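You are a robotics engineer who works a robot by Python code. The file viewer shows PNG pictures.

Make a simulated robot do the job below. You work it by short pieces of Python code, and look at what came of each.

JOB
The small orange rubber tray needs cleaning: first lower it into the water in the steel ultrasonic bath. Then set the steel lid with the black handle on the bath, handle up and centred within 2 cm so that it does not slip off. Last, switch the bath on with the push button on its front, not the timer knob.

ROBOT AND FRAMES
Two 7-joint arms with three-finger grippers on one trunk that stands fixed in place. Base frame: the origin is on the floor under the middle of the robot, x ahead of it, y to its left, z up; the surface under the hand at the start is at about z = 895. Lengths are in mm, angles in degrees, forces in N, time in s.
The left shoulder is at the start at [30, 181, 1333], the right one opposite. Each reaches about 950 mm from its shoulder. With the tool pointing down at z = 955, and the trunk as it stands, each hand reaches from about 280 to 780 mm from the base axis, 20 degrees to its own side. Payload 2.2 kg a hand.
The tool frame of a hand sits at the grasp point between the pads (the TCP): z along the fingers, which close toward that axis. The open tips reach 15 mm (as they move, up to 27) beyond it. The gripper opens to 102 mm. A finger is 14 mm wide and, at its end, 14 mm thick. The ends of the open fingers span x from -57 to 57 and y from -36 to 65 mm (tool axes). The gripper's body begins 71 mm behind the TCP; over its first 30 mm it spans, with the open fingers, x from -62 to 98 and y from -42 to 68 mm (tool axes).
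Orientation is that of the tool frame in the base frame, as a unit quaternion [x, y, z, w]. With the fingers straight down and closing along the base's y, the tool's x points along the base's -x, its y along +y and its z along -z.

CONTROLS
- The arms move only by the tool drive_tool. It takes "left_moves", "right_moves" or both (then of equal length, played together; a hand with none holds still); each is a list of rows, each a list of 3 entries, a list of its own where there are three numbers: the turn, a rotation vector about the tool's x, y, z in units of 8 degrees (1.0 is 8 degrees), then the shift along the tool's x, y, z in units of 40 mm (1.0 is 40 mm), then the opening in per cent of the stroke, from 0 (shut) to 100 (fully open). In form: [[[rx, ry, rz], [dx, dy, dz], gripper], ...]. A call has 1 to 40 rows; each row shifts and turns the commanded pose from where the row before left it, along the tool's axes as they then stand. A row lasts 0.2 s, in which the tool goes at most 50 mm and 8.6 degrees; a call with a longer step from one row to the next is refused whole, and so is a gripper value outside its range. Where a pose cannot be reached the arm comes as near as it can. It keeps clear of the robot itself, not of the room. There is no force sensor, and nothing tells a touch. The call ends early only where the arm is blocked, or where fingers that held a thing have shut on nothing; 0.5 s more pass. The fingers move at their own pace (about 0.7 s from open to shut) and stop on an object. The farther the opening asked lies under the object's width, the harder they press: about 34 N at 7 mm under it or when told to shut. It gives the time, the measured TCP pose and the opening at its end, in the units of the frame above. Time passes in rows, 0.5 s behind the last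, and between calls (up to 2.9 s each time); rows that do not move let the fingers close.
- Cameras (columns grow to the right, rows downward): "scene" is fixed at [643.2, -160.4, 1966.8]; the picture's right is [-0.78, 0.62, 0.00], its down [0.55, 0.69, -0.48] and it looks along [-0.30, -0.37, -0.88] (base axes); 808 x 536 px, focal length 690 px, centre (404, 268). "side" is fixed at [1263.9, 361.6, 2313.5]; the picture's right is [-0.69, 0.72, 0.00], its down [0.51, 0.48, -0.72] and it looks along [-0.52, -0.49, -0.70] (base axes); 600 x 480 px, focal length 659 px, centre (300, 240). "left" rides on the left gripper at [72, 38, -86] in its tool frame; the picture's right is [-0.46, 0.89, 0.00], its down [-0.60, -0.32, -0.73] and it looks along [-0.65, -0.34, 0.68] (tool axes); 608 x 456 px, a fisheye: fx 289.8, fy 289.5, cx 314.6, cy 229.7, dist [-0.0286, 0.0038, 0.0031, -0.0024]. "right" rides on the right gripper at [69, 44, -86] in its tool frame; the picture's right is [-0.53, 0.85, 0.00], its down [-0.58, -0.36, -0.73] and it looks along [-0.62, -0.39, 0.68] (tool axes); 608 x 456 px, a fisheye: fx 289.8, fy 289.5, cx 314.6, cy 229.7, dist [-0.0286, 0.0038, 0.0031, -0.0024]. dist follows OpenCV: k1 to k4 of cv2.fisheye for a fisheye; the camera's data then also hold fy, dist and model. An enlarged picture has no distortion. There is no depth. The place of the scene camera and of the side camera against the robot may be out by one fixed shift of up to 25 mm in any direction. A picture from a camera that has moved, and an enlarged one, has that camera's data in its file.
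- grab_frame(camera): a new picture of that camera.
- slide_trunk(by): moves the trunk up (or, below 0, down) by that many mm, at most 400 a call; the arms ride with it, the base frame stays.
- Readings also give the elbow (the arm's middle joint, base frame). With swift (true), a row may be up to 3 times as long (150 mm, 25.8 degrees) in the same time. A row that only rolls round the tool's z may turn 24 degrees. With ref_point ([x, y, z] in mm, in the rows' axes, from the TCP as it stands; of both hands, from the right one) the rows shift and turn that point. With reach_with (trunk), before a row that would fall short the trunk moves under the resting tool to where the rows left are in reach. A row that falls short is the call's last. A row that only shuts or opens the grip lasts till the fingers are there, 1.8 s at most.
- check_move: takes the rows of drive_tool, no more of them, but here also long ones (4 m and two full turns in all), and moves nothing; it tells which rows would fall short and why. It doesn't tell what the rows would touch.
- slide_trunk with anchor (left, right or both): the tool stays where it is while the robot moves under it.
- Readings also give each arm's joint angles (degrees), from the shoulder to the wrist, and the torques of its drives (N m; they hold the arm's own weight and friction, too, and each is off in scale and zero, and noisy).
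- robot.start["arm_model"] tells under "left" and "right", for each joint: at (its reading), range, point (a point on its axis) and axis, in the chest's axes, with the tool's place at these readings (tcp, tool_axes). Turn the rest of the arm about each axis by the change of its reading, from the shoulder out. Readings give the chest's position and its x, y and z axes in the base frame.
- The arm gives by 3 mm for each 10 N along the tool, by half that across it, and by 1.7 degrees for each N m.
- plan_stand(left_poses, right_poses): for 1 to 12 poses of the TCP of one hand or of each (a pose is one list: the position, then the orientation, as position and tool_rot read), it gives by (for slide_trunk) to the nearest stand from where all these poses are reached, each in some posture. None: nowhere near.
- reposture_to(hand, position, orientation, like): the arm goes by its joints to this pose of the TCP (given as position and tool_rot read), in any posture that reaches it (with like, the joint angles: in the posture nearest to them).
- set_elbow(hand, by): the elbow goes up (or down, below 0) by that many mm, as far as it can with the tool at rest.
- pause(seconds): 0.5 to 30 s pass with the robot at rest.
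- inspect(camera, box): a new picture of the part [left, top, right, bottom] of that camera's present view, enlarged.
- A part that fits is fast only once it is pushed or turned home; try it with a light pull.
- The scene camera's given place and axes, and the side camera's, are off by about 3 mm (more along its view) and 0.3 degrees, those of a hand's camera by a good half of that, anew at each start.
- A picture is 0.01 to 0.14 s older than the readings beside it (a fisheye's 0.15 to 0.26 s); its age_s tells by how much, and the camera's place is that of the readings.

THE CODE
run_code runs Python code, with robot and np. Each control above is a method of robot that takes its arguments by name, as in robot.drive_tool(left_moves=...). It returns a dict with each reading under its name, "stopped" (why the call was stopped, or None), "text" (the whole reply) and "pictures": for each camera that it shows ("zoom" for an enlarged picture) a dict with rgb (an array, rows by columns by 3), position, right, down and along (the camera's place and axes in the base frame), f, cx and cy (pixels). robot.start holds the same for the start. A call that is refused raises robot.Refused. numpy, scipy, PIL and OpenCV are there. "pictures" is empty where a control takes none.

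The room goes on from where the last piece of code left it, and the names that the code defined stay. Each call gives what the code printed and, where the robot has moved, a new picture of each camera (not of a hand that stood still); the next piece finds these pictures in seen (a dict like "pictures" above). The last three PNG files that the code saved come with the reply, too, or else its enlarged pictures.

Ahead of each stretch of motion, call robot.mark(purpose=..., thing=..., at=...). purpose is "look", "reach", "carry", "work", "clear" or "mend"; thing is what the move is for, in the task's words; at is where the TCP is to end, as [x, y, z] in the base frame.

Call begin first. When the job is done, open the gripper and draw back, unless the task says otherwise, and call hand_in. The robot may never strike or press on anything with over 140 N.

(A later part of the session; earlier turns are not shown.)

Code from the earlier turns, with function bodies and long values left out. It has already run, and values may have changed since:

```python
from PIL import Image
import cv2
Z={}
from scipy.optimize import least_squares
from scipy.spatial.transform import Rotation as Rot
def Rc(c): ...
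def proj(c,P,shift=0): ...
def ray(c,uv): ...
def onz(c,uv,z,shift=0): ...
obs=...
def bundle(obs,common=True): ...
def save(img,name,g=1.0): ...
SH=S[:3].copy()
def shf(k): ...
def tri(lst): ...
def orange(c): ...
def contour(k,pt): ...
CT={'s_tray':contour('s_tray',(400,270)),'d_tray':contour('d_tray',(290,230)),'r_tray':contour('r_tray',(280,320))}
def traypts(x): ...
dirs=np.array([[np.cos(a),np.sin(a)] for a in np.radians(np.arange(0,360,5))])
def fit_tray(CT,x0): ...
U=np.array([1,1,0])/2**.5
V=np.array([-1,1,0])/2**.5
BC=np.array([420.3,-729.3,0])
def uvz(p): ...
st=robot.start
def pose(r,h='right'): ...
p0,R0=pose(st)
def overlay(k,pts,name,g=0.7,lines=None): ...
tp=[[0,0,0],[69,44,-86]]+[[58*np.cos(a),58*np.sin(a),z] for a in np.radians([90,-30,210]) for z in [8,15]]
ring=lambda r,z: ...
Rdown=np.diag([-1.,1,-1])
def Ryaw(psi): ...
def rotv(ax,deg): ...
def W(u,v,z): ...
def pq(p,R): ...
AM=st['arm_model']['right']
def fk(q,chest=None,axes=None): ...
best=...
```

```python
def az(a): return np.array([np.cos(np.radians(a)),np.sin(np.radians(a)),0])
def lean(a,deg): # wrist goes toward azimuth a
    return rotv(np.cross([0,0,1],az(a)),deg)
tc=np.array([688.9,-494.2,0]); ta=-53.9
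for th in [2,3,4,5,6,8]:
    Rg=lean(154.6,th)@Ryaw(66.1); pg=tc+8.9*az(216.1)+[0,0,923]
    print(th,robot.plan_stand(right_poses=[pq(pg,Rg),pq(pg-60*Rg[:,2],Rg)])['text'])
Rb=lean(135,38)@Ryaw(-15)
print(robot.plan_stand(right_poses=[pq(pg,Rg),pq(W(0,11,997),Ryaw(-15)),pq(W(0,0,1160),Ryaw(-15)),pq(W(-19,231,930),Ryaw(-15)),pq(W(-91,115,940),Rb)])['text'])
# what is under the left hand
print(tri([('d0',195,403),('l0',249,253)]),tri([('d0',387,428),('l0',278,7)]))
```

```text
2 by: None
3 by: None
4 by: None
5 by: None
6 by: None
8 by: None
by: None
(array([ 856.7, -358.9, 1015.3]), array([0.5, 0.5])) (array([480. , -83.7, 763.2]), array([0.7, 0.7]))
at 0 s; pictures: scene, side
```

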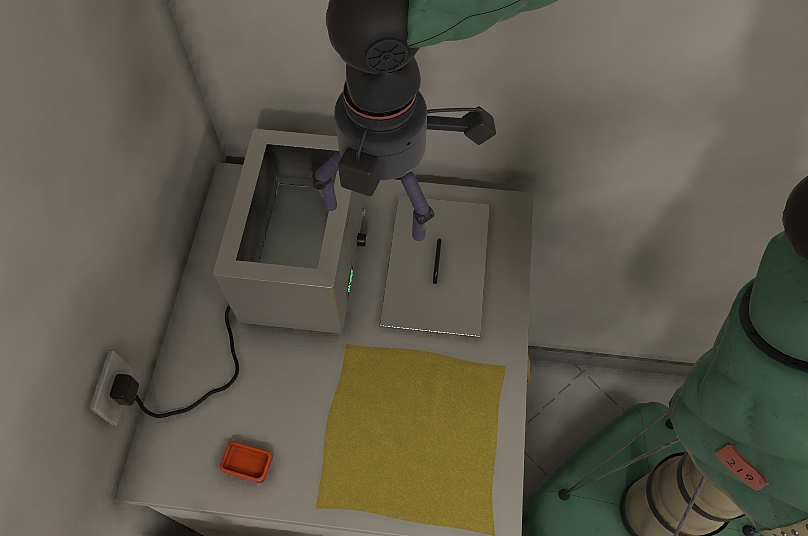

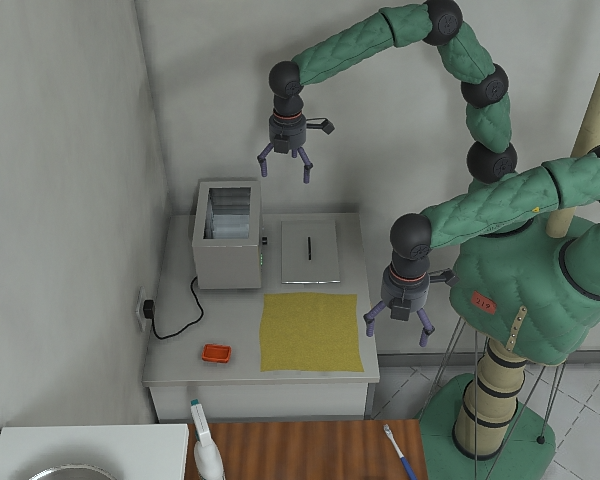

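```python
from scipy.spatial.transform import Slerp
def to_rows(p,R,poses):
    rows=[]
    for p2,R2,g in poses:
        rv=np.degrees(Rot.from_matrix(R.T@R2).as_rotvec())/8
        d=R.T@(np.array(p2)-p)/40
        rows.append([[float(x) for x in rv],[float(x) for x in d],float(g)])
        p,R=np.array(p2,float),R2
    return rows
for th in [10,12,15,20,25]:
    Rg=lean(154.6,th)@Ryaw(66.1); pg=tc+8.9*az(216.1)+[0,0,923]
    print(th,robot.plan_stand(right_poses=[pq(pg,Rg)])['text'])
def lin(pa,Ra,pb,Rb,n,g):
    s=Slerp([0,1],Rot.from_matrix([Ra,Rb]))
    return [(pa+(np.array(pb)-pa)*t,s(t).as_matrix(),g) for t in np.arange(1,n+1)/n]
for th in [0,3,5,8,12]:
    Rg=lean(154.6,th)@Ryaw(66.1); pg=tc+8.9*az(216.1)+[0,0,923+160]
    print(th,robot.check_move(right_moves=to_rows(p0,R0,lin(p0,R0,pg,Rg,20,100)))['text'])
```

```text
10 by: -200.0
12 by: -100.0
15 by: -100.0
20 by: -200.0
25 by: -200.0
0 every row is in reach
3 every row is in reach
5 every row is in reach
8 every row is in reach
12 every row is in reach
at 0 s; pictures: scene, side
```

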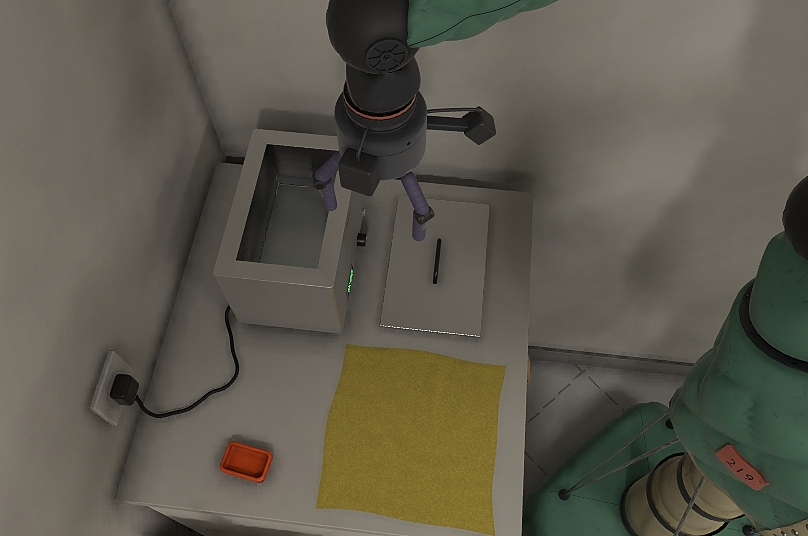

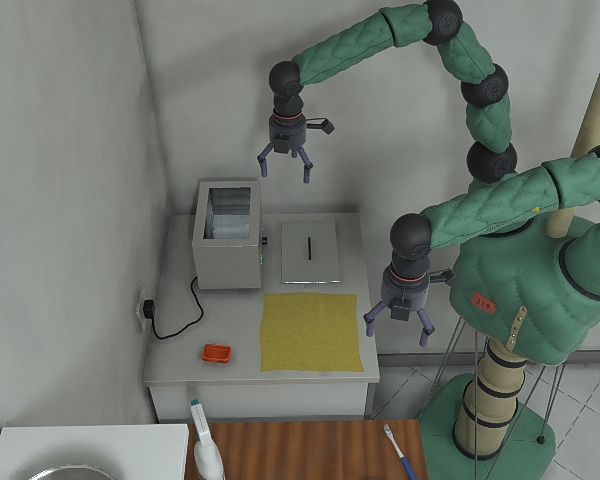

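```python
from scipy.interpolate import CubicSpline
from math import comb
def ease(n):
    t=np.arange(1,n+1)/n
    a=0.25; v=1/(1-a)
    return np.where(t<a,v*t**2/(2*a),np.where(t>1-a,1-v*(1-t)**2/(2*a),v*(t-a/2)))
def bez(ctrl,Ra,Rb,ga,gb=None,vmax=42,wmax=7.5,rwin=(0,1),gwin=(0,1)):
    ctrl=np.array(ctrl,float);m=len(ctrl)-1;tt=np.linspace(0,1,400)
    C=sum(comb(m,i)*np.outer(tt**i*(1-tt)**(m-i),ctrl[i]) for i in range(m+1))
    return along(C,Ra,Rb,ga,gb,vmax,wmax,rwin,gwin)
def along(C,Ra,Rb,ga,gb=None,vmax=42,wmax=7.5,rwin=(0,1),gwin=(0,1)):
    gb=ga if gb is None else gb
    s=np.r_[0,np.cumsum(np.linalg.norm(np.diff(C,axis=0),axis=1))];L=s[-1]
    ang=np.degrees(Rot.from_matrix(Ra.T@Rb).magnitude())
    n=int(np.ceil(max(L/vmax,ang/wmax/(rwin[1]-rwin[0]),1)/0.75))
    sl=Slerp([0,1],Rot.from_matrix([Ra,Rb]));out=[]
    w=lambda e,win:float(np.clip((e-win[0])/(win[1]-win[0]),0,1))
    for e in ease(n):
        out.append((np.array([np.interp(e*L,s,C[:,i]) for i in range(3)]),sl(w(e,rwin)).as_matrix(),ga+(gb-ga)*w(e,gwin)))
    return out
def show(r):
    p,R=pose(r)
    print('t',r['clock'],'stopped',r['stopped'],'p',p,'uvz',uvz(p),'open',r['right_opening'],'\n q',r['right_joint angles'],'\n tq',r['right_joint torques'],'elbow uvz',uvz(r['right_elbow']),'chest',r['chest position'])
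def drive(poses,**kw):
    global cur
    p,R=pose(cur); rows=to_rows(p,R,poses)
    t=robot.check_move(right_moves=rows)['text']
    if 'every row is in reach' not in t: print('CHECK',t); return None
    cur=robot.drive_tool(right_moves=rows,**kw); show(cur)
    p,R=pose(cur); print(' rows',len(rows),'err',p-poses[-1][0],np.degrees(Rot.from_matrix(R@poses[-1][1].T).as_rotvec()))
    return cur
Rg=lean(154.6,3)@Ryaw(66.1); pg=tc+8.9*az(216.1)+[0,0,923]
pre=pg-45*Rg[:,2]
robot.mark(purpose='reach',thing='small orange rubber tray',at=[float(x) for x in pg])
cur=robot.slide_trunk(by=-150); show(cur)
Z['r1']=robot.grab_frame(camera='right')['pictures']['right']
Z['r1_bath']=robot.inspect(camera='right',box=[20,90,300,370])['pictures']['zoom']
p,R=pose(cur)
drive(bez([p,[600,-500,1130],pre+[-15,5,60],pre],R,Rg,100,80,rwin=(0,0.9),gwin=(0.2,0.7)))
```

```text
t 2.7 stopped None p [ 403.7 -504.4 1196.7] uvz [ 147.3  170.8 1196.7] open 99.6 
 q [30.4, -1.2, 16.2, 84.0, -18.1, 71.4, -26.0] 
 tq [-3.55, -14.19, -13.07, -9.12, -0.06, -0.16, 0.09] elbow uvz [  47.4  499.8 1505.3] chest [4.0, -2.1, 1182.4]
t 6.9 stopped None p [ 677.8 -497.5  972.2] uvz [346.  -18.2 972.2] open 80.3 
 q [24.1, 59.4, 4.6, 35.1, -19.3, 70.0, -85.8] 
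 tq [-8.94, -26.26, -16.57, -8.13, -0.19, -0.24, 0.07] elbow uvz [ 207.1  310.9 1269.5] chest [4.2, -1.0, 1182.5]
 rows 14 err [-1.8  0.9  4.3] [ 0.1 -0.1 -0. ]
at 7 s; pictures: scene, right, left, side, 050_zoom.png
```

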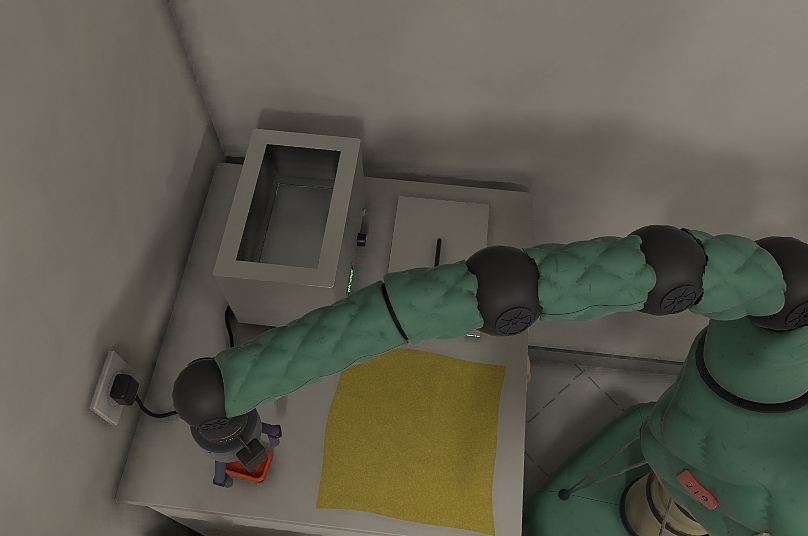

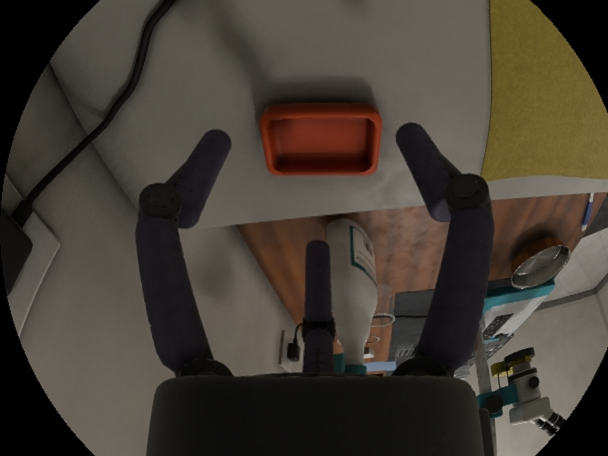

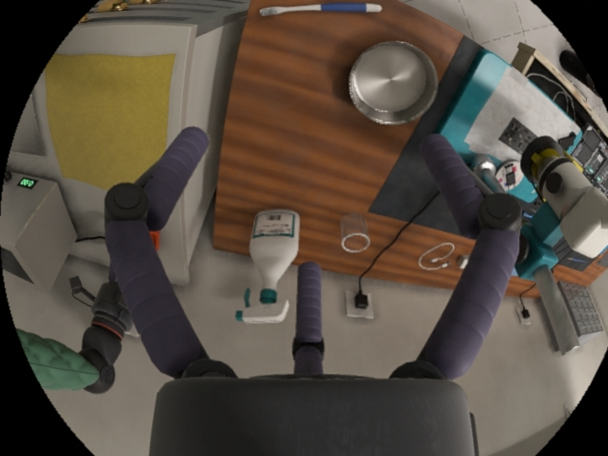

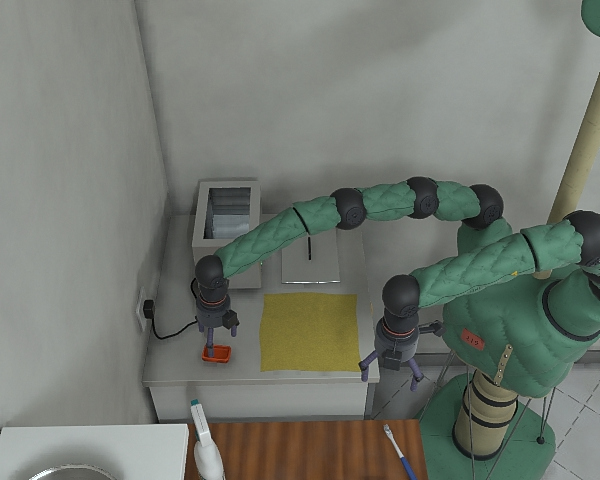

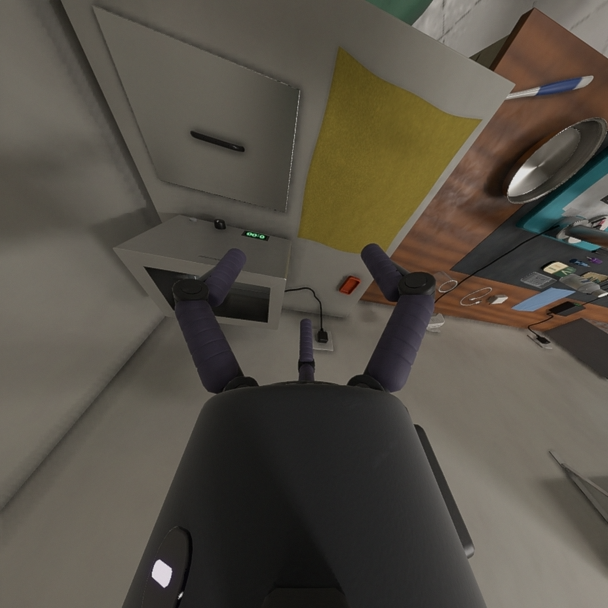

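```python
r=robot.inspect(camera='right',box=[180,70,450,340]); print(r['text']); print(r.keys())
Z['r_t2']=r['pictures']['zoom']
print({a:b for a,b in Z['r_t2'].items() if a!='rgb'}); print(seen['right']['position'])
p,R=pose(cur); print('cam in tool',(Z['r_t2']['position']-p)@R, (Z['r0']['position']-p0)@R0)
Z['r_t3']=robot.inspect(camera='right',box=[245,70,400,210])['pictures']['zoom']
Z['d_t3']=robot.inspect(camera='side',box=[170,295,270,375])['pictures']['zoom']
save(Z['r_t3']['rgb'],'r_t3.png',0.6);save(Z['r_t2']['rgb'],'r_t2.png',0.6);save(Z['d_t3']['rgb'],'d_t3.png',0.7)
```

```text
1.81 times; it has an f, cx and cy of its own
dict_keys(['stopped', 'text', '1.81 times; it has an f, cx and cy of its own', 'pictures'])
{'position': array([ 607.4, -541.3, 1056.6]), 'right': array([-0.6,  0.8, -0. ]), 'down': array([0.5, 0.4, 0.8]), 'along': array([ 0.6,  0.4, -0.7]), 'f': 523.9, 'cx': 302.7, 'cy': 368.4, 'age_s': 0.208}
[ 607.4 -541.3 1056.6]
cam in tool [ 68.5  42.  -86.8] [ 67.1  43.1 -86.9]
at 7 s; pictures: r_t3.png, r_t2.png, d_t3.png
```

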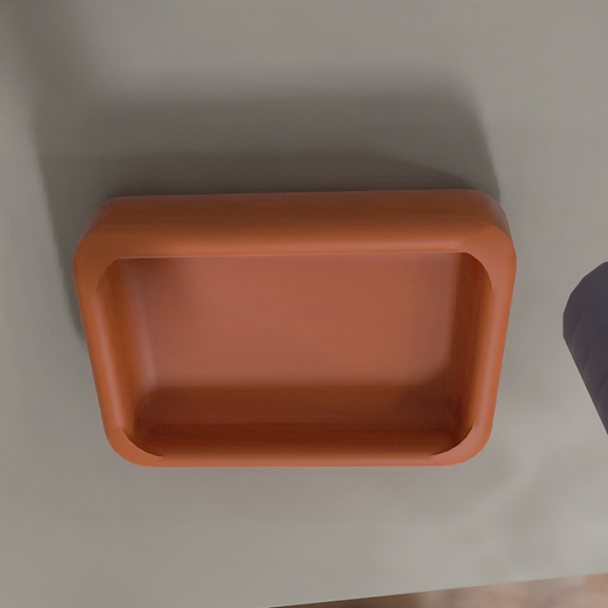

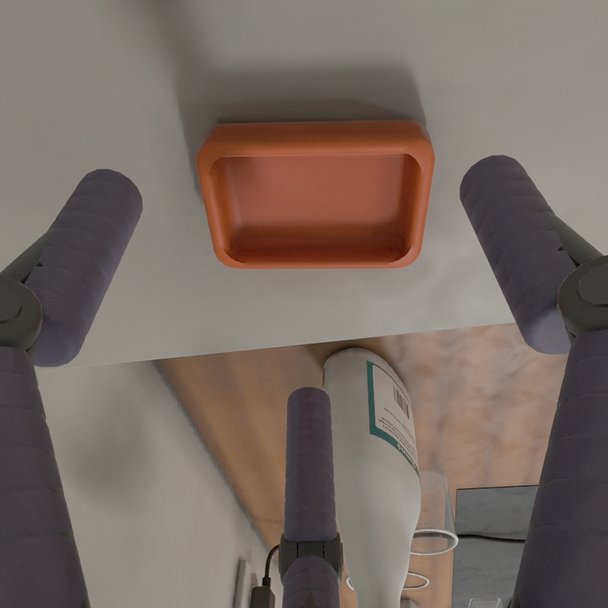

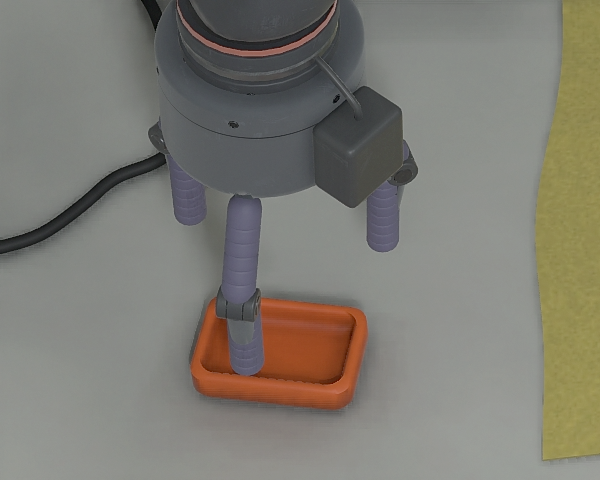

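```python
CT['r_t3']=contour('r_t3',(300,330))
def fit_tray2(CT,x0,e=3,wts=None):
    ks=list(CT)
    def res(x):
        p=traypts(np.r_[x[:8],e]);r=[]
        for i,k in enumerate(ks):
            c=Z[k];sc=np.linalg.norm(p.mean(0)-c['position'])/c['f']
            off=x[8+2*i:10+2*i]
            uv=proj(c,p,shf(k))+off/sc
            r+=list(((uv@dirs.T).max(0)-(CT[k]@dirs.T).max(0))*sc)
            r+=list(off*wts[k])
        return np.array(r)
    s=least_squares(res,np.r_[x0,np.zeros(2*len(ks))])
    print(s.x,np.sqrt(np.mean(s.fun**2)))
    return s.x
for e in [1,2,3]: T=fit_tray2(CT,[689,-494,895,-54,70,47,14,8],e,{'s_tray':.15,'d_tray':.1,'r_tray':.3,'r_t3':.5})
# finger tips: fit cylinders to purple outlines
def purple(c):
    im=cv2.GaussianBlur(c['rgb'].astype(np.float32),(0,0),0.8)
    return ((im[...,2]>im[...,1]*1.08)).astype(np.uint8)
def fingpts(r,zt,a,zlen=12,e=3):
    pts=[]
    for b in np.radians(np.arange(0,360,10)):
        for t in np.radians([0,30,60,90]):
            rr=7-e+e*np.cos(t); pts.append([rr*np.cos(b),rr*np.sin(b),zt-e+e*np.sin(t)])
    return np.array(pts)+r*az(a)
p,R=pose(cur)
def fit_fing(k,p,R,r0,z0,e):
    c=Z[k];m=purple(c);ys,xs=np.nonzero(m);px=np.c_[xs,ys].astype(float);dat=[]
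    for a in [90,-30,210]:
        t=proj(c,p+R@(r0*az(a)+[0,0,z0-5]),shf(k))[0];t2=proj(c,p+R@(r0*az(a)+[0,0,z0+5]),shf(k))[0]
        sc=((p+R@(r0*az(a)+[0,0,z0])-c['position'])@c['along'])/c['f']
        d=(t2-t)/np.linalg.norm(t2-t);dd=dirs[dirs@d>0.15]
        q=px[np.linalg.norm(px-t,axis=1)*sc<14]
        dat.append((a,dd,(q@dd.T).max(0),sc))
    def res(x):
        out=[]
        for a,dd,mx,sc in dat:
            uv=proj(c,p+(fingpts(x[0],x[1],a,e=e)+[x[2],x[3],0])@R.T,shf(k));out+=list(((uv@dd.T).max(0)-mx)*sc)
        return np.r_[out,(x[0]-r0)*3,x[2:]*0.1]
    s=least_squares(res,[r0,z0,0,0]);print(k,e,'r,ztip,dx,dy',s.x,np.sqrt(np.mean(s.fun**2)).round(2))
for e in [2,4,5,6,7]:
    fit_fing('r_t2',p,R,47.2,22,e);fit_fing('r0',p0,R0,57,15,e)
overlay('d_t3',[],'d_t3.png',lines=[p+(np.array(ring(7,19))+47.2*az(a))@R.T for a in [90,-30,210]]+[traypts(np.r_[T[:8],3])[1::8],traypts(np.r_[T[:8],3])[0::8]])
```

```text
[ 686.6 -494.2  899.3  -53.9   70.3   46.7   11.4    8.6   -1.9    3.6
   -0.6    2.    -0.1    0.7    1.9   -0.8] 0.21079169845662973
[ 686.7 -494.2  898.7  -53.9   70.4   46.8   12.7    8.7   -1.8    3.6
   -0.5    2.    -0.1    0.6    2.    -0.8] 0.2172139146475346
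[ 686.7 -494.2  898.   -53.9   70.6   46.9   14.1    8.8   -1.8    3.5
   -0.5    2.    -0.1    0.5    2.    -0.9] 0.225996167924551
r_t2 2 r,ztip,dx,dy [47.4 18.5  0.3 -1.3] 0.38
r0 2 r,ztip,dx,dy [57.2 12.  -1.4  0.2] 0.4
r_t2 4 r,ztip,dx,dy [47.4 19.7  0.5 -1.2] 0.33
r0 4 r,ztip,dx,dy [57.1 13.3 -1.3  0.3] 0.36
r_t2 5 r,ztip,dx,dy [47.4 20.3  0.6 -1.1] 0.31
r0 5 r,ztip,dx,dy [57.1 13.9 -1.2  0.3] 0.35
r_t2 6 r,ztip,dx,dy [47.3 20.9  0.6 -1.1] 0.3
r0 6 r,ztip,dx,dy [57.1 14.5 -1.2  0.3] 0.35
r_t2 7 r,ztip,dx,dy [47.3 21.5  0.7 -1. ] 0.29
r0 7 r,ztip,dx,dy [57.  15.1 -1.1  0.3] 0.36
at 7 s; pictures: d_t3.png
```

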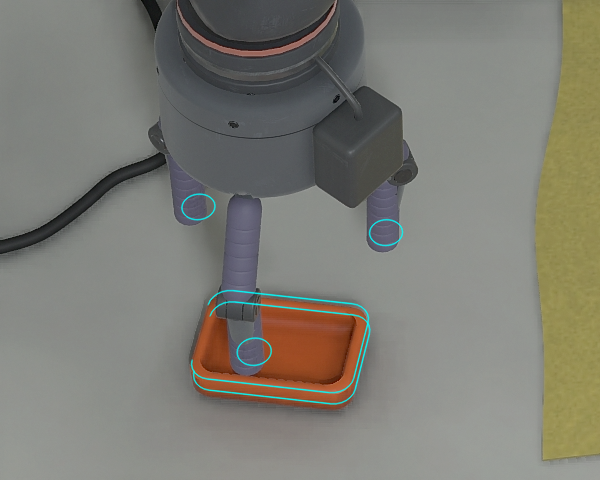

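```python
p1,R1=pose(cur)
pl,Rl=pose(st,'left')
def camgroup(k):
    if k[0] in 'sd': return k[0]
    return k[0]+str(np.round(Z[k]['position']/5).astype(int))
def adj(c,x):
    c=dict(c);M=Rc(c)
    M2=Rot.from_rotvec(np.radians(x[3:6])).as_matrix()@M
    c['right'],c['down'],c['along']=M2;c['position']=c['position']+M.T@x[:3]+x[6:9]
    return c
ctrl=[('s_g',457,493,p0+R0@(57*az(90)+[0,0,8])),('s_g',208,408,p0+R0@(57*az(210)+[0,0,8])),
('d_g2',358,433.5,p0+R0@(57*az(90)+[0,0,8])),('d_g2',146,401,p0+R0@(57*az(210)+[0,0,8])),('d_g2',297.5,305,p0+R0@(57*az(-30)+[0,0,8])),
('d_g',354,432,pl+Rl@(57*az(90)+[0,0,8])),('d_g',133,389,pl+Rl@(57*az(210)+[0,0,8])),
('d_t3',383,235,p1+R1@(47.2*az(90)+[0,0,14.5])),('d_t3',190,208,p1+R1@(47.2*az(-30)+[0,0,14.5])),('d_t3',247,358,p1+R1@(47.2*az(210)+[0,0,14.5]))]
obs2=dict(obs)
obs2['L1']=obs['L1']+[('r1_bath',160,179)];obs2['L2']=obs['L2']+[('r1_bath',94,6)];obs2['L3']=obs['L3']+[('r1_bath',300,90)];obs2['L4']=obs['L4']+[('r1_bath',286,211)]
obs2['B']=obs['B']+[('r1_bath',113,249)];obs2['b']=obs['b']+[('r1_bath',144,267),('r_in',66,196),('d_in',419,62)]
def fullBA(obs,CT=None,seed={}):
    names=list(obs)
    ks=set(k for n in names for k,_,_ in obs[n])|set(c[0] for c in ctrl)|set(CT or [])
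    gs=sorted(set(camgroup(k) for k in ks if k[0] in 'rl'))
    o=3+24; o2=o+6*len(gs); o3=o2+3*len(names)
    def cam(k,x):
        i='sdrl'.index(k[0]);m=x[3+6*i:9+6*i].copy()
        if k[0] in 'sd': return adj(Z[k],np.r_[m,x[:3]])
        g=camgroup(k)
        if g in gs: j=gs.index(g);m=m+x[o+6*j:o+6*j+6]
        return adj(Z[k],np.r_[m,0,0,0])
    def res(x):
        cs={k:cam(k,x) for k in ks};r=[]
        def add(k,u,v,Pt,s0):
            c=cs[k];d=ray(c,(u,v));w=Pt-c['position'];sg=np.hypot(s0,1.0*(w@c['along'])/c['f']);r.extend((w-d*(w@d))/sg)
        for i,n in enumerate(names):
            for k,u,v in obs[n]: add(k,u,v,x[o2+3*i:o2+3*i+3],0.7)
        for k,u,v,Pt in ctrl: add(k,u,v,Pt,1.0)
        if CT:
            pp=traypts(np.r_[x[o3:o3+8],3])
            for k in CT:
                c=cs[k];sc=np.linalg.norm(pp.mean(0)-c['position'])/c['f']
                r.extend(((proj(c,pp)@dirs.T).max(0)-(CT[k]@dirs.T).max(0))*sc/1.0)
        r.extend(x[:3]/15)
        for i in range(4): r.extend(x[3+6*i:9+6*i]/(np.array([2.5,2.5,5,.25,.25,.25])*(1 if i<2 else .45)))
        for j in range(len(gs)): r.extend(x[o+6*j:o+6*j+6]/np.array([.8,.8,.8,.08,.08,.08]))
        return np.array(r)
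    x0=np.r_[SH,np.zeros(o2-3),np.concatenate([tri(obs[n])[0] for n in names]),T[:8] if CT else []]
    s=least_squares(res,x0);x=s.x
    sd=np.sqrt(np.diag(np.linalg.pinv(s.jac.T@s.jac)))
    print('shift',x[:3],'rms',np.sqrt(np.mean(s.fun**2)).round(2));print(np.array2string(x[3:27].reshape(4,6),precision=2))
    out={n:x[o2+3*i:o2+3*i+3] for i,n in enumerate(names)}
    for i,n in enumerate(names): print(n,out[n],uvz(out[n]),sd[o2+3*i:o2+3*i+3])
    if CT: print('tray',x[o3:],sd[o3:])
    return out,x[o3:],(lambda k:cam(k,x))
PP,TT,CAM=fullBA(obs2,CT)
```

```text
shift [  1.8  -6.3 -14.3] rms 0.3
[[ 0.18 -0.49  2.25  0.21  0.01  0.13]
 [-0.25  0.54 -1.44  0.01 -0.08 -0.06]
 [-0.86  0.16 -1.43 -0.03  0.02  0.07]
 [-0.12  0.34 -1.75  0.01  0.08 -0.01]]
A [ 385.2 -883.8 1077.4] [-134.1  -84.4 1077.4] [2.3 4.  4.4]
B [ 263.6 -759.1 1078.8] [-131.9   89.8 1078.8] [1.6 2.6 2.7]
C [ 450.6 -572.3 1077. ] [ 132.5   89.6 1077. ] [0.8 1.1 1.6]
D [ 574.  -694.5 1077.9] [ 133.3  -84.1 1077.9] [0.9 1.4 1.8]
a [ 384.6 -845.2 1076.9] [-107.2  -56.7 1076.9] [1.2 2.2 2.3]
b [ 301.2 -759.9 1077.4] [-105.8   62.6 1077.4] [1.2 1.7 1.8]
c [ 450.7 -610.9 1076.5] [ 105.2   62.3 1076.5] [0.9 1.2 1.7]
d [ 534.8 -695.3 1076.1] [ 105.1  -56.9 1076.1] [0.9 1.4 1.7]
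L1 [ 208.9 -730.4  903. ] [-150.3  148.7  903. ] [1.8 2.2 3.3]
L2 [  92.4 -612.4  903.6] [-149.2  314.5  903.6] [3.2 2.5 4.5]
L3 [ 274.6 -431.   900.3] [107.9 314.  900.3] [1.3 1.2 2.3]
L4 [ 392.  -547.7  901.6] [108.4 148.5 901.6] [1.  1.1 1.9]
btn [ 288.  -728.4  926.3] [-92.9  94.2 926.3] [1.4 1.8 2.5]
floor_a [ 385.7 -841.   974.6] [-103.5  -54.5  974.6] [1.3 2.3 2.7]
tray [ 684.2 -494.7  899.3  -53.9   70.1   46.3   14.4    8.6] [0.6 0.7 1.2 0.2 0.4 0.5 0.6 0.6]
at 7 s; pictures: none, as the robot has not moved
```

```python
tc=np.array([684.6,-494.6,0])
pg=tc+8.9*az(216.1)+0.9*az(154.6)+[0,0,924]
robot.mark(purpose='reach',thing='small orange rubber tray',at=[float(x) for x in pg])
p,R=pose(cur)
drive(bez([p,pg],R,Rg,80,vmax=14))
```

```text
t 8.4 stopped None p [ 675.9 -498.2  924.5] uvz [344.1 -17.3 924.5] open 80.3 
 q [25.4, 61.9, 6.1, 35.2, -19.6, 65.7, -85.6] 
 tq [-9.11, -26.15, -16.68, -8.65, -0.2, -0.3, 0.11] elbow uvz [ 204.9  305.8 1245.9] chest [4.4, -1.1, 1182.4]
 rows 5 err [-0.7  1.3  0.5] [ 0.1 -0.1 -0. ]
at 8 s; pictures: scene, right, side
```

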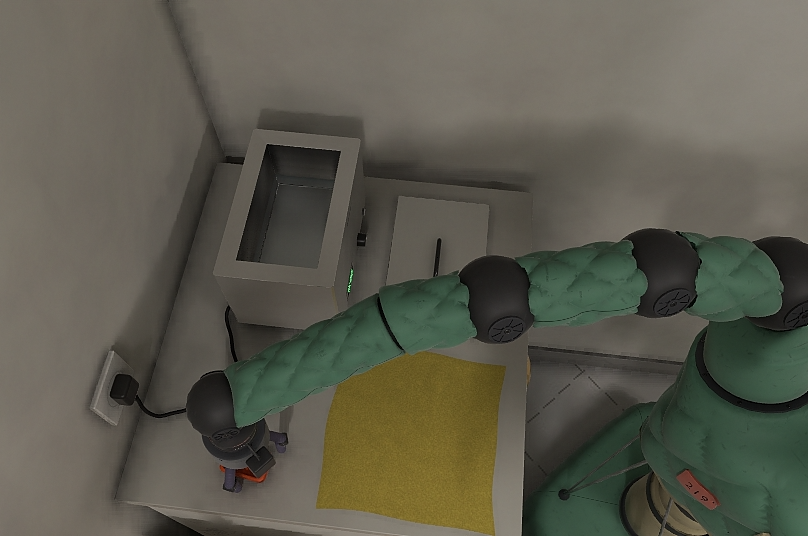

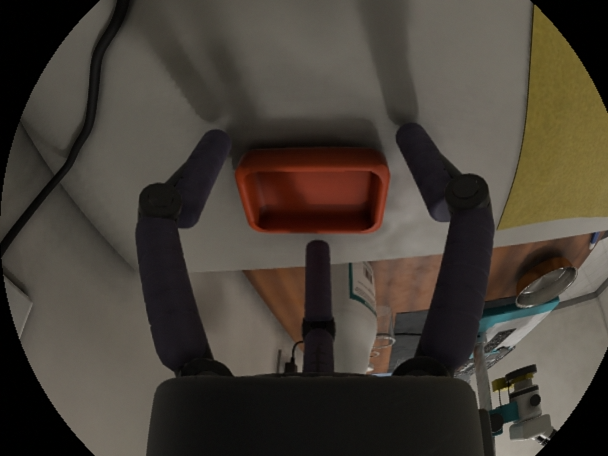

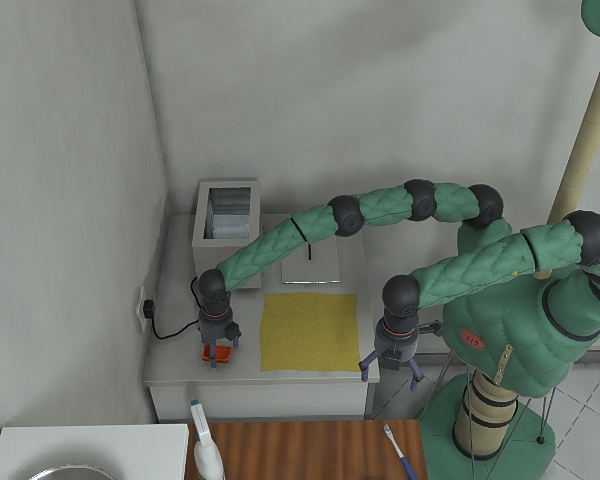

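```python
Z['r_t4']=robot.inspect(camera='right',box=[185,60,445,320])['pictures']['zoom']
Z['d_t4']=robot.inspect(camera='side',box=[175,315,260,383])['pictures']['zoom']
CT['r_t4']=contour('r_t4',(300,310))
PP,TT,CAM=fullBA(obs2,CT)
p,R=pose(cur)
print('tray top centre in tool',(np.array([TT[0],TT[1],TT[2]+TT[6]])-p)@R,'want',8.9*az(210), 'cam',(Z['r_t4']['position']-p)@R)
save(Z['r_t4']['rgb'],'r_t4.png',0.6);save(Z['d_t4']['rgb'],'d_t4.png',0.7)
```

```text
shift [  2.3  -6.  -13.7] rms 0.32
[[ 0.28 -0.42  2.59  0.18  0.01  0.12]
 [-0.35  0.46 -1.8   0.01 -0.09 -0.05]
 [-0.61  0.33 -1.82 -0.04  0.05  0.07]
 [-0.11  0.29 -1.78  0.01  0.08 -0.02]]
A [ 384.7 -884.8 1076.7] [-135.1  -84.8 1076.7] [2.3 4.  4.4]
B [ 263.  -759.8 1078.3] [-132.8   89.6 1078.3] [1.6 2.6 2.7]
C [ 450.4 -572.6 1076.6] [ 132.1   89.5 1076.6] [0.8 1.1 1.6]
D [ 573.9 -695.  1077.5] [ 132.9  -84.4 1077.5] [0.9 1.3 1.7]
a [ 384.2 -846.  1076.4] [-108.   -57.  1076.4] [1.2 2.2 2.3]
b [ 300.8 -760.6 1076.8] [-106.7   62.4 1076.8] [1.1 1.7 1.7]
c [ 450.5 -611.2 1076.1] [ 104.8   62.1 1076.1] [0.8 1.2 1.6]
d [ 534.7 -695.8 1075.6] [ 104.6  -57.2 1075.6] [0.8 1.3 1.6]
L1 [ 208.1 -731.3  901.8] [-151.5  148.6  901.8] [1.8 2.2 3.3]
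L2 [  91.6 -612.8  902.8] [-150.   314.7  902.8] [3.1 2.5 4.5]
L3 [ 274.4 -431.   900. ] [107.7 314.1 900. ] [1.3 1.2 2.3]
L4 [ 391.7 -548.   900.9] [107.9 148.4 900.9] [0.9 1.1 1.9]
btn [ 287.4 -729.1  925.5] [-93.8  94.1 925.5] [1.3 1.8 2.4]
floor_a [ 385.3 -841.9  973.8] [-104.4  -54.8  973.8] [1.2 2.2 2.7]
tray [ 684.2 -495.   898.6  -53.7   70.3   46.5   14.1    8.8] [0.6 0.7 1.1 0.2 0.3 0.4 0.5 0.6]
tray top centre in tool [-6.2 -5.6 12.1] want [-7.7 -4.5  0. ] cam [ 69.2  43.5 -86.5]
at 8 s; pictures: r_t4.png, d_t4.png
```

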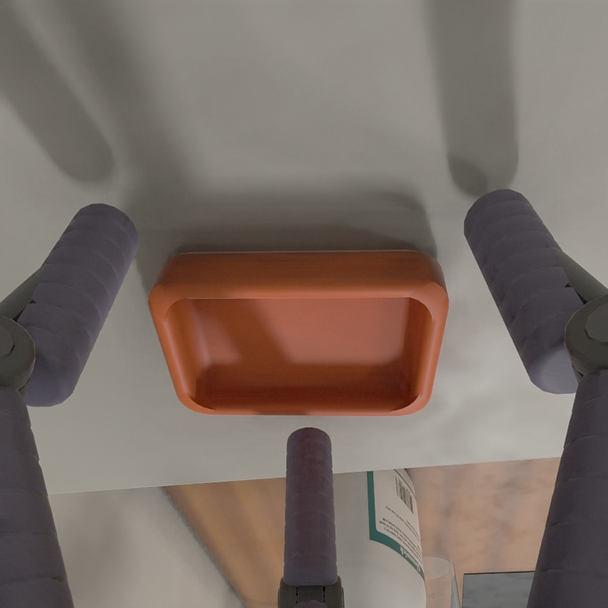

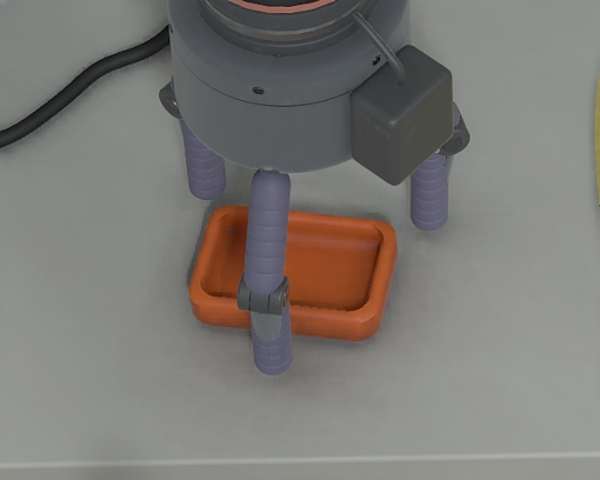

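```python
p,R=pose(cur)
pt=p+1.5*az(-53.9)+[0,0,-1.0]
drive([(pt,R,74),(pt,R,58)])
Z['r_t5']=robot.inspect(camera='right',box=[185,60,445,320])['pictures']['zoom']
Z['d_t5']=robot.inspect(camera='side',box=[175,315,260,383])['pictures']['zoom']
save(Z['r_t5']['rgb'],'r_t5.png',0.6);save(Z['d_t5']['rgb'],'d_t5.png',0.7)
```

```text
t 9.7 stopped None p [ 676.1 -498.4  922.6] uvz [344.1 -17.6 922.6] open 62.2 
 q [25.4, 63.1, 5.4, 34.0, -20.0, 66.7, -85.7] 
 tq [-8.47, -24.89, -16.87, -9.47, -0.17, -0.28, 0.13] elbow uvz [ 205.6  308.4 1240.1] chest [4.2, -1.0, 1182.5]
 rows 2 err [-0.7  1.  -0.9] [-0.2  0.4 -0.1]
at 10 s; pictures: scene, right, side, r_t5.png, d_t5.png
```

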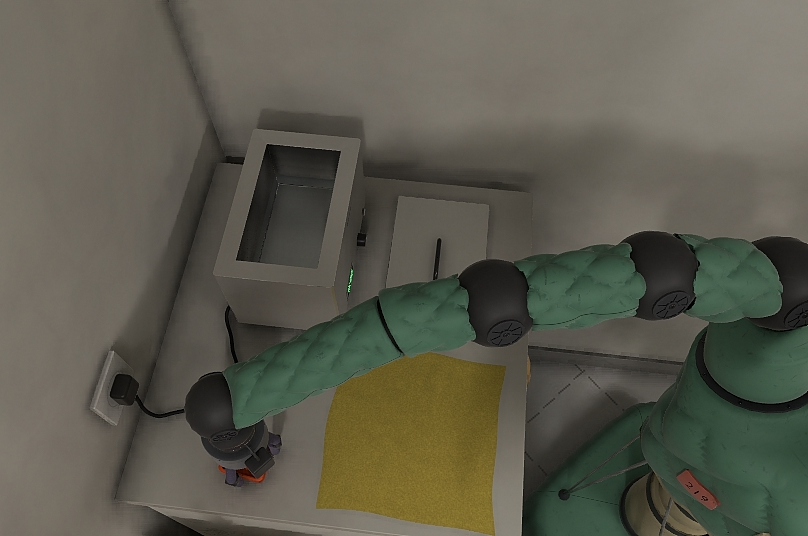

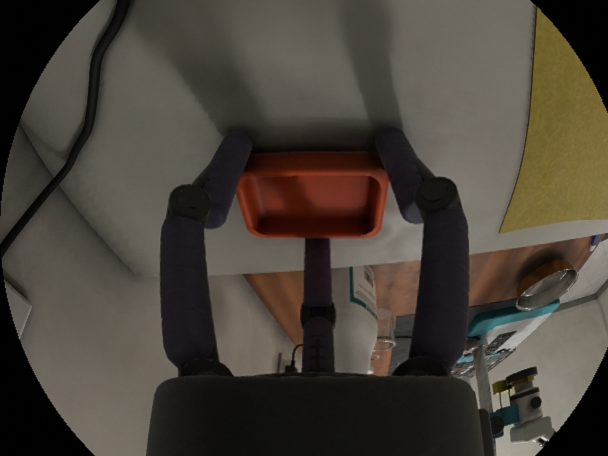

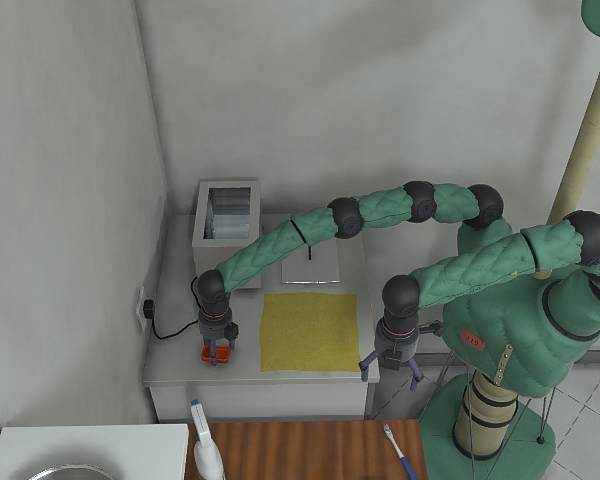

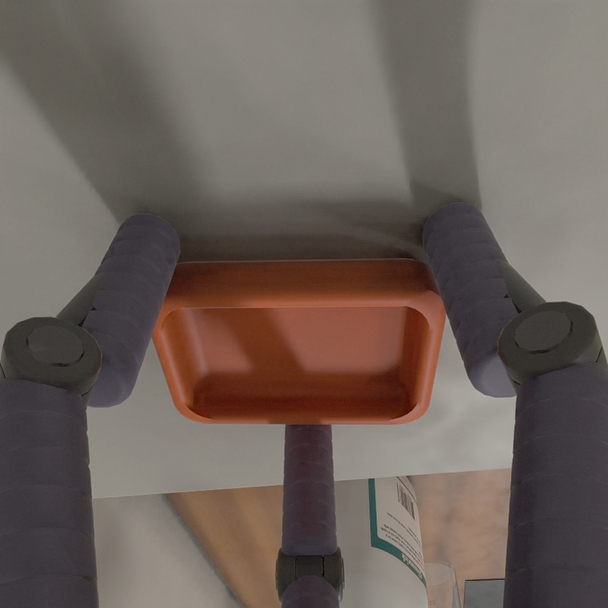

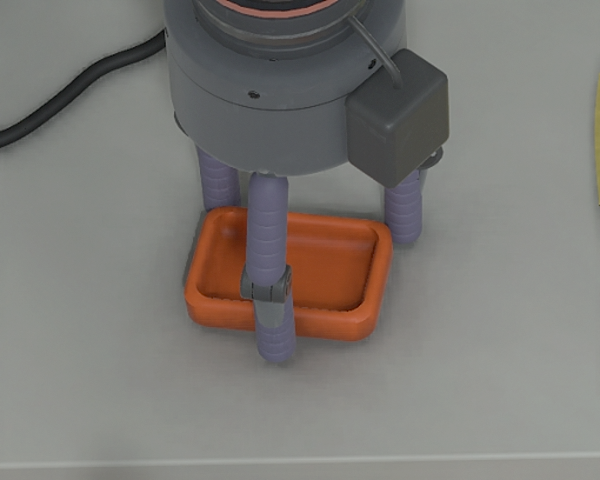

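```python
p,R=pose(cur); p_pick,R_pick=p,R
Rb=rotv([0,0,1],-81.1)@Rg
pb=W(0,11.5,999.5); pbu=W(0,11.5,1118)
robot.mark(purpose='carry',thing='small orange rubber tray',at=[float(x) for x in pb])
path=bez([p,p+[-3,1,110],W(330,40,1210),W(150,25,1180),W(0,11.5,1190),pbu],R,Rb,58,vmax=36,rwin=(0.12,0.9))
for a,b,g in path: print(uvz(a),round(np.linalg.norm(a-229*b[:,2]-[30,-181,1183])))
drive(path)
```

```text
[344.1 -17.5 926.2] 709
[343.9 -16.9 936.8] 708
[343.2 -15.4 954.5] 706
[341.2 -12.5 979.1] 703
[ 336.5   -7.7 1010.4] 699
[ 327.5   -1.8 1044.2] 694
[ 313.5    4.4 1076.2] 690
[ 293.7   10.1 1105.1] 685
[ 268.2   14.8 1129.3] 680
[ 238.2   18.1 1147.9] 676
[ 205.2   20.  1160.9] 674
[ 170.6   20.5 1168.9] 672
[ 135.3   20.  1172.6] 672
[  99.8   18.6 1172.3] 673
[  64.7   16.6 1167.8] 676
[  34.1   14.4 1158.8] 679
[  12.9   12.6 1146.1] 679
[   2.6   11.7 1131.9] 677
[   0.2   11.5 1121.5] 675
[   0.    11.5 1118. ] 675
t 13.9 stopped stopped in row 19 (right hand): the held thing left the tool; the commanded pose is now the measured one p [ 416.2 -721.  1129.6] uvz [   3.     8.8 1129.6] open 57.4 
 q [48.5, 30.0, 6.3, 50.5, -15.7, 76.3, -32.1] 
 tq [-4.41, -23.37, -16.45, -8.81, -0.28, -0.2, 0.0] elbow uvz [  37.6  369.4 1394.9] chest [2.7, -2.7, 1181.8]
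 rows 20 err [ 4.   0.2 11.6] [ 0.1 -0.5  0.1]
at 14 s; pictures: scene, right, side
```

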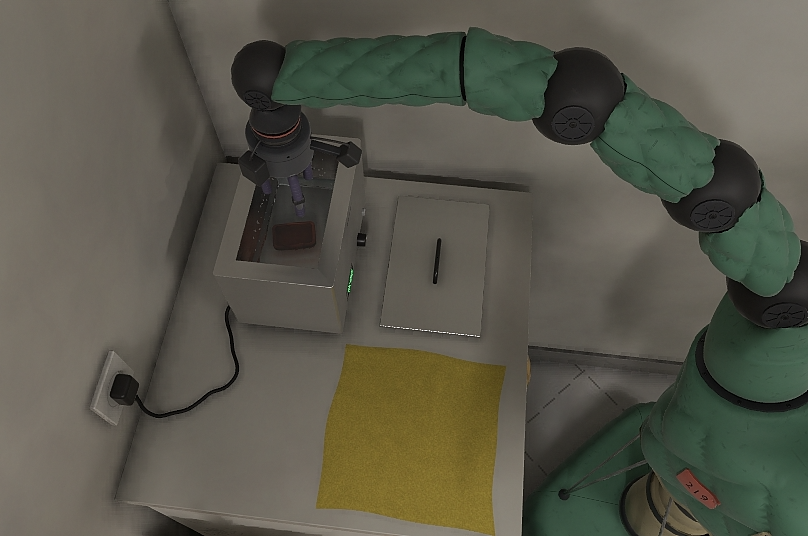

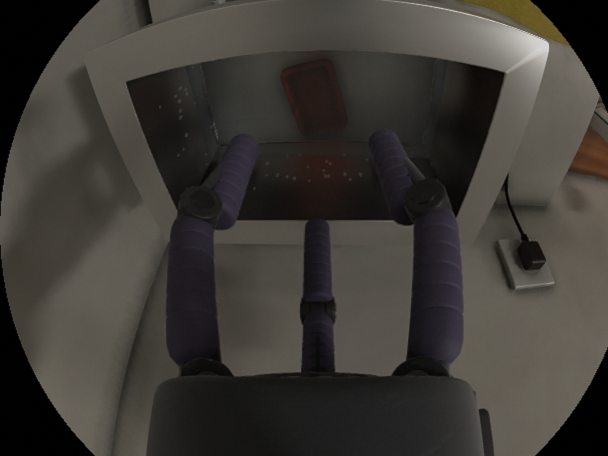

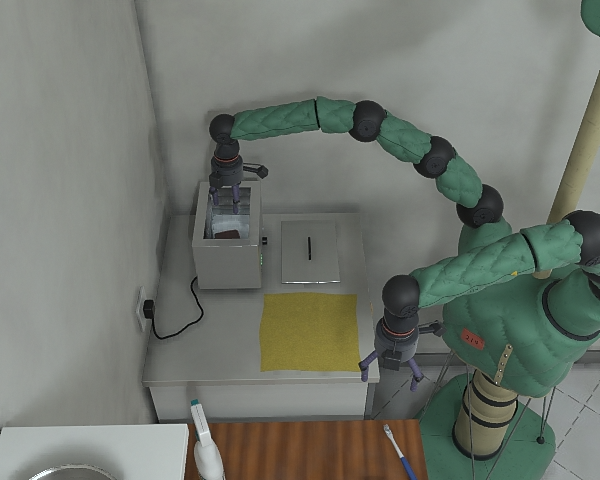

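```python
Z['r_b6']=robot.inspect(camera='right',box=[235,25,400,190])['pictures']['zoom']
Z['s_b6']=robot.inspect(camera='scene',box=[235,190,355,280])['pictures']['zoom']
Z['d_b6']=robot.inspect(camera='side',box=[185,180,280,256])['pictures']['zoom']
Z['r6']=seen['right']
for k in ['r_b6','s_b6','d_b6']: save(Z[k]['rgb'],k+'.png',0.55)
```

```text
at 14 s; pictures: r_b6.png, s_b6.png, d_b6.png
```

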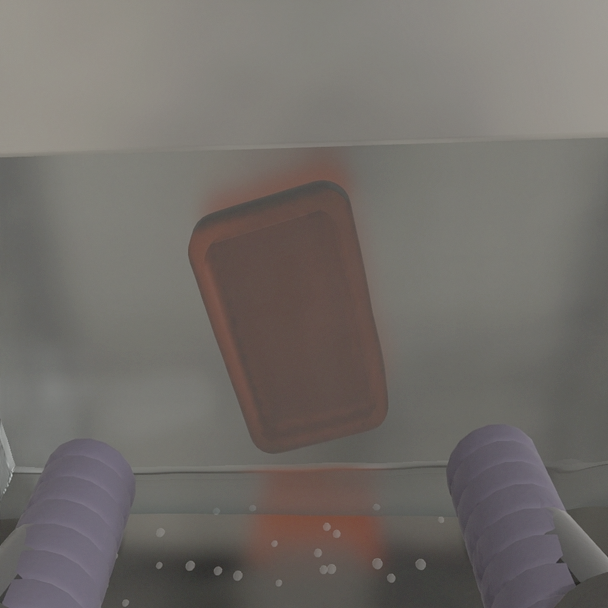

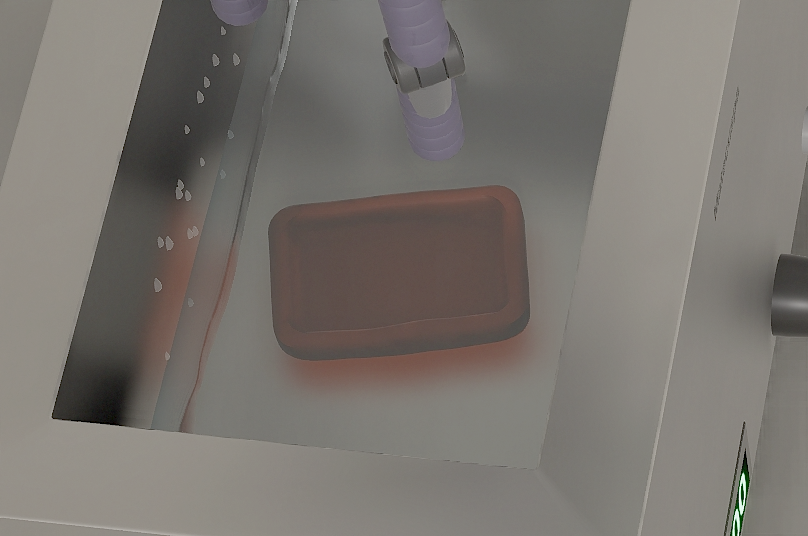

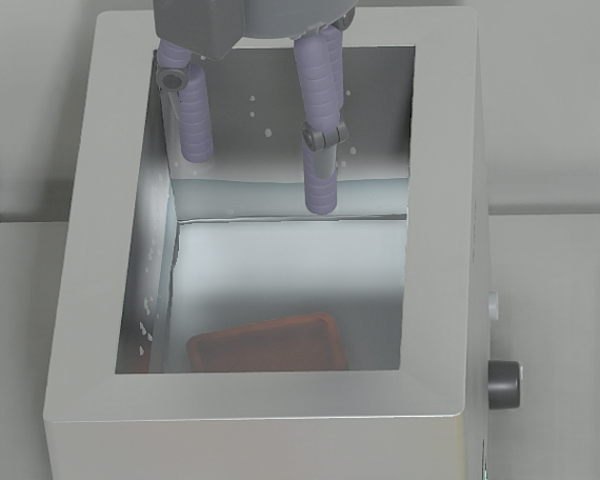

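```python
Z['s_b7']=robot.inspect(camera='scene',box=[170,115,440,380])['pictures']['zoom']
Z['r_b7']=robot.inspect(camera='right',box=[90,0,550,260])['pictures']['zoom']
for k in ['s_b7','r_b7']: save(Z[k]['rgb'],k+'.png',0.6)
save(cv2.resize(Z['r6']['rgb'][:300],None,fx=2,fy=2,interpolation=cv2.INTER_CUBIC),'r6.png',0.6)
```

```text
at 14 s; pictures: s_b7.png, r_b7.png, r6.png
```

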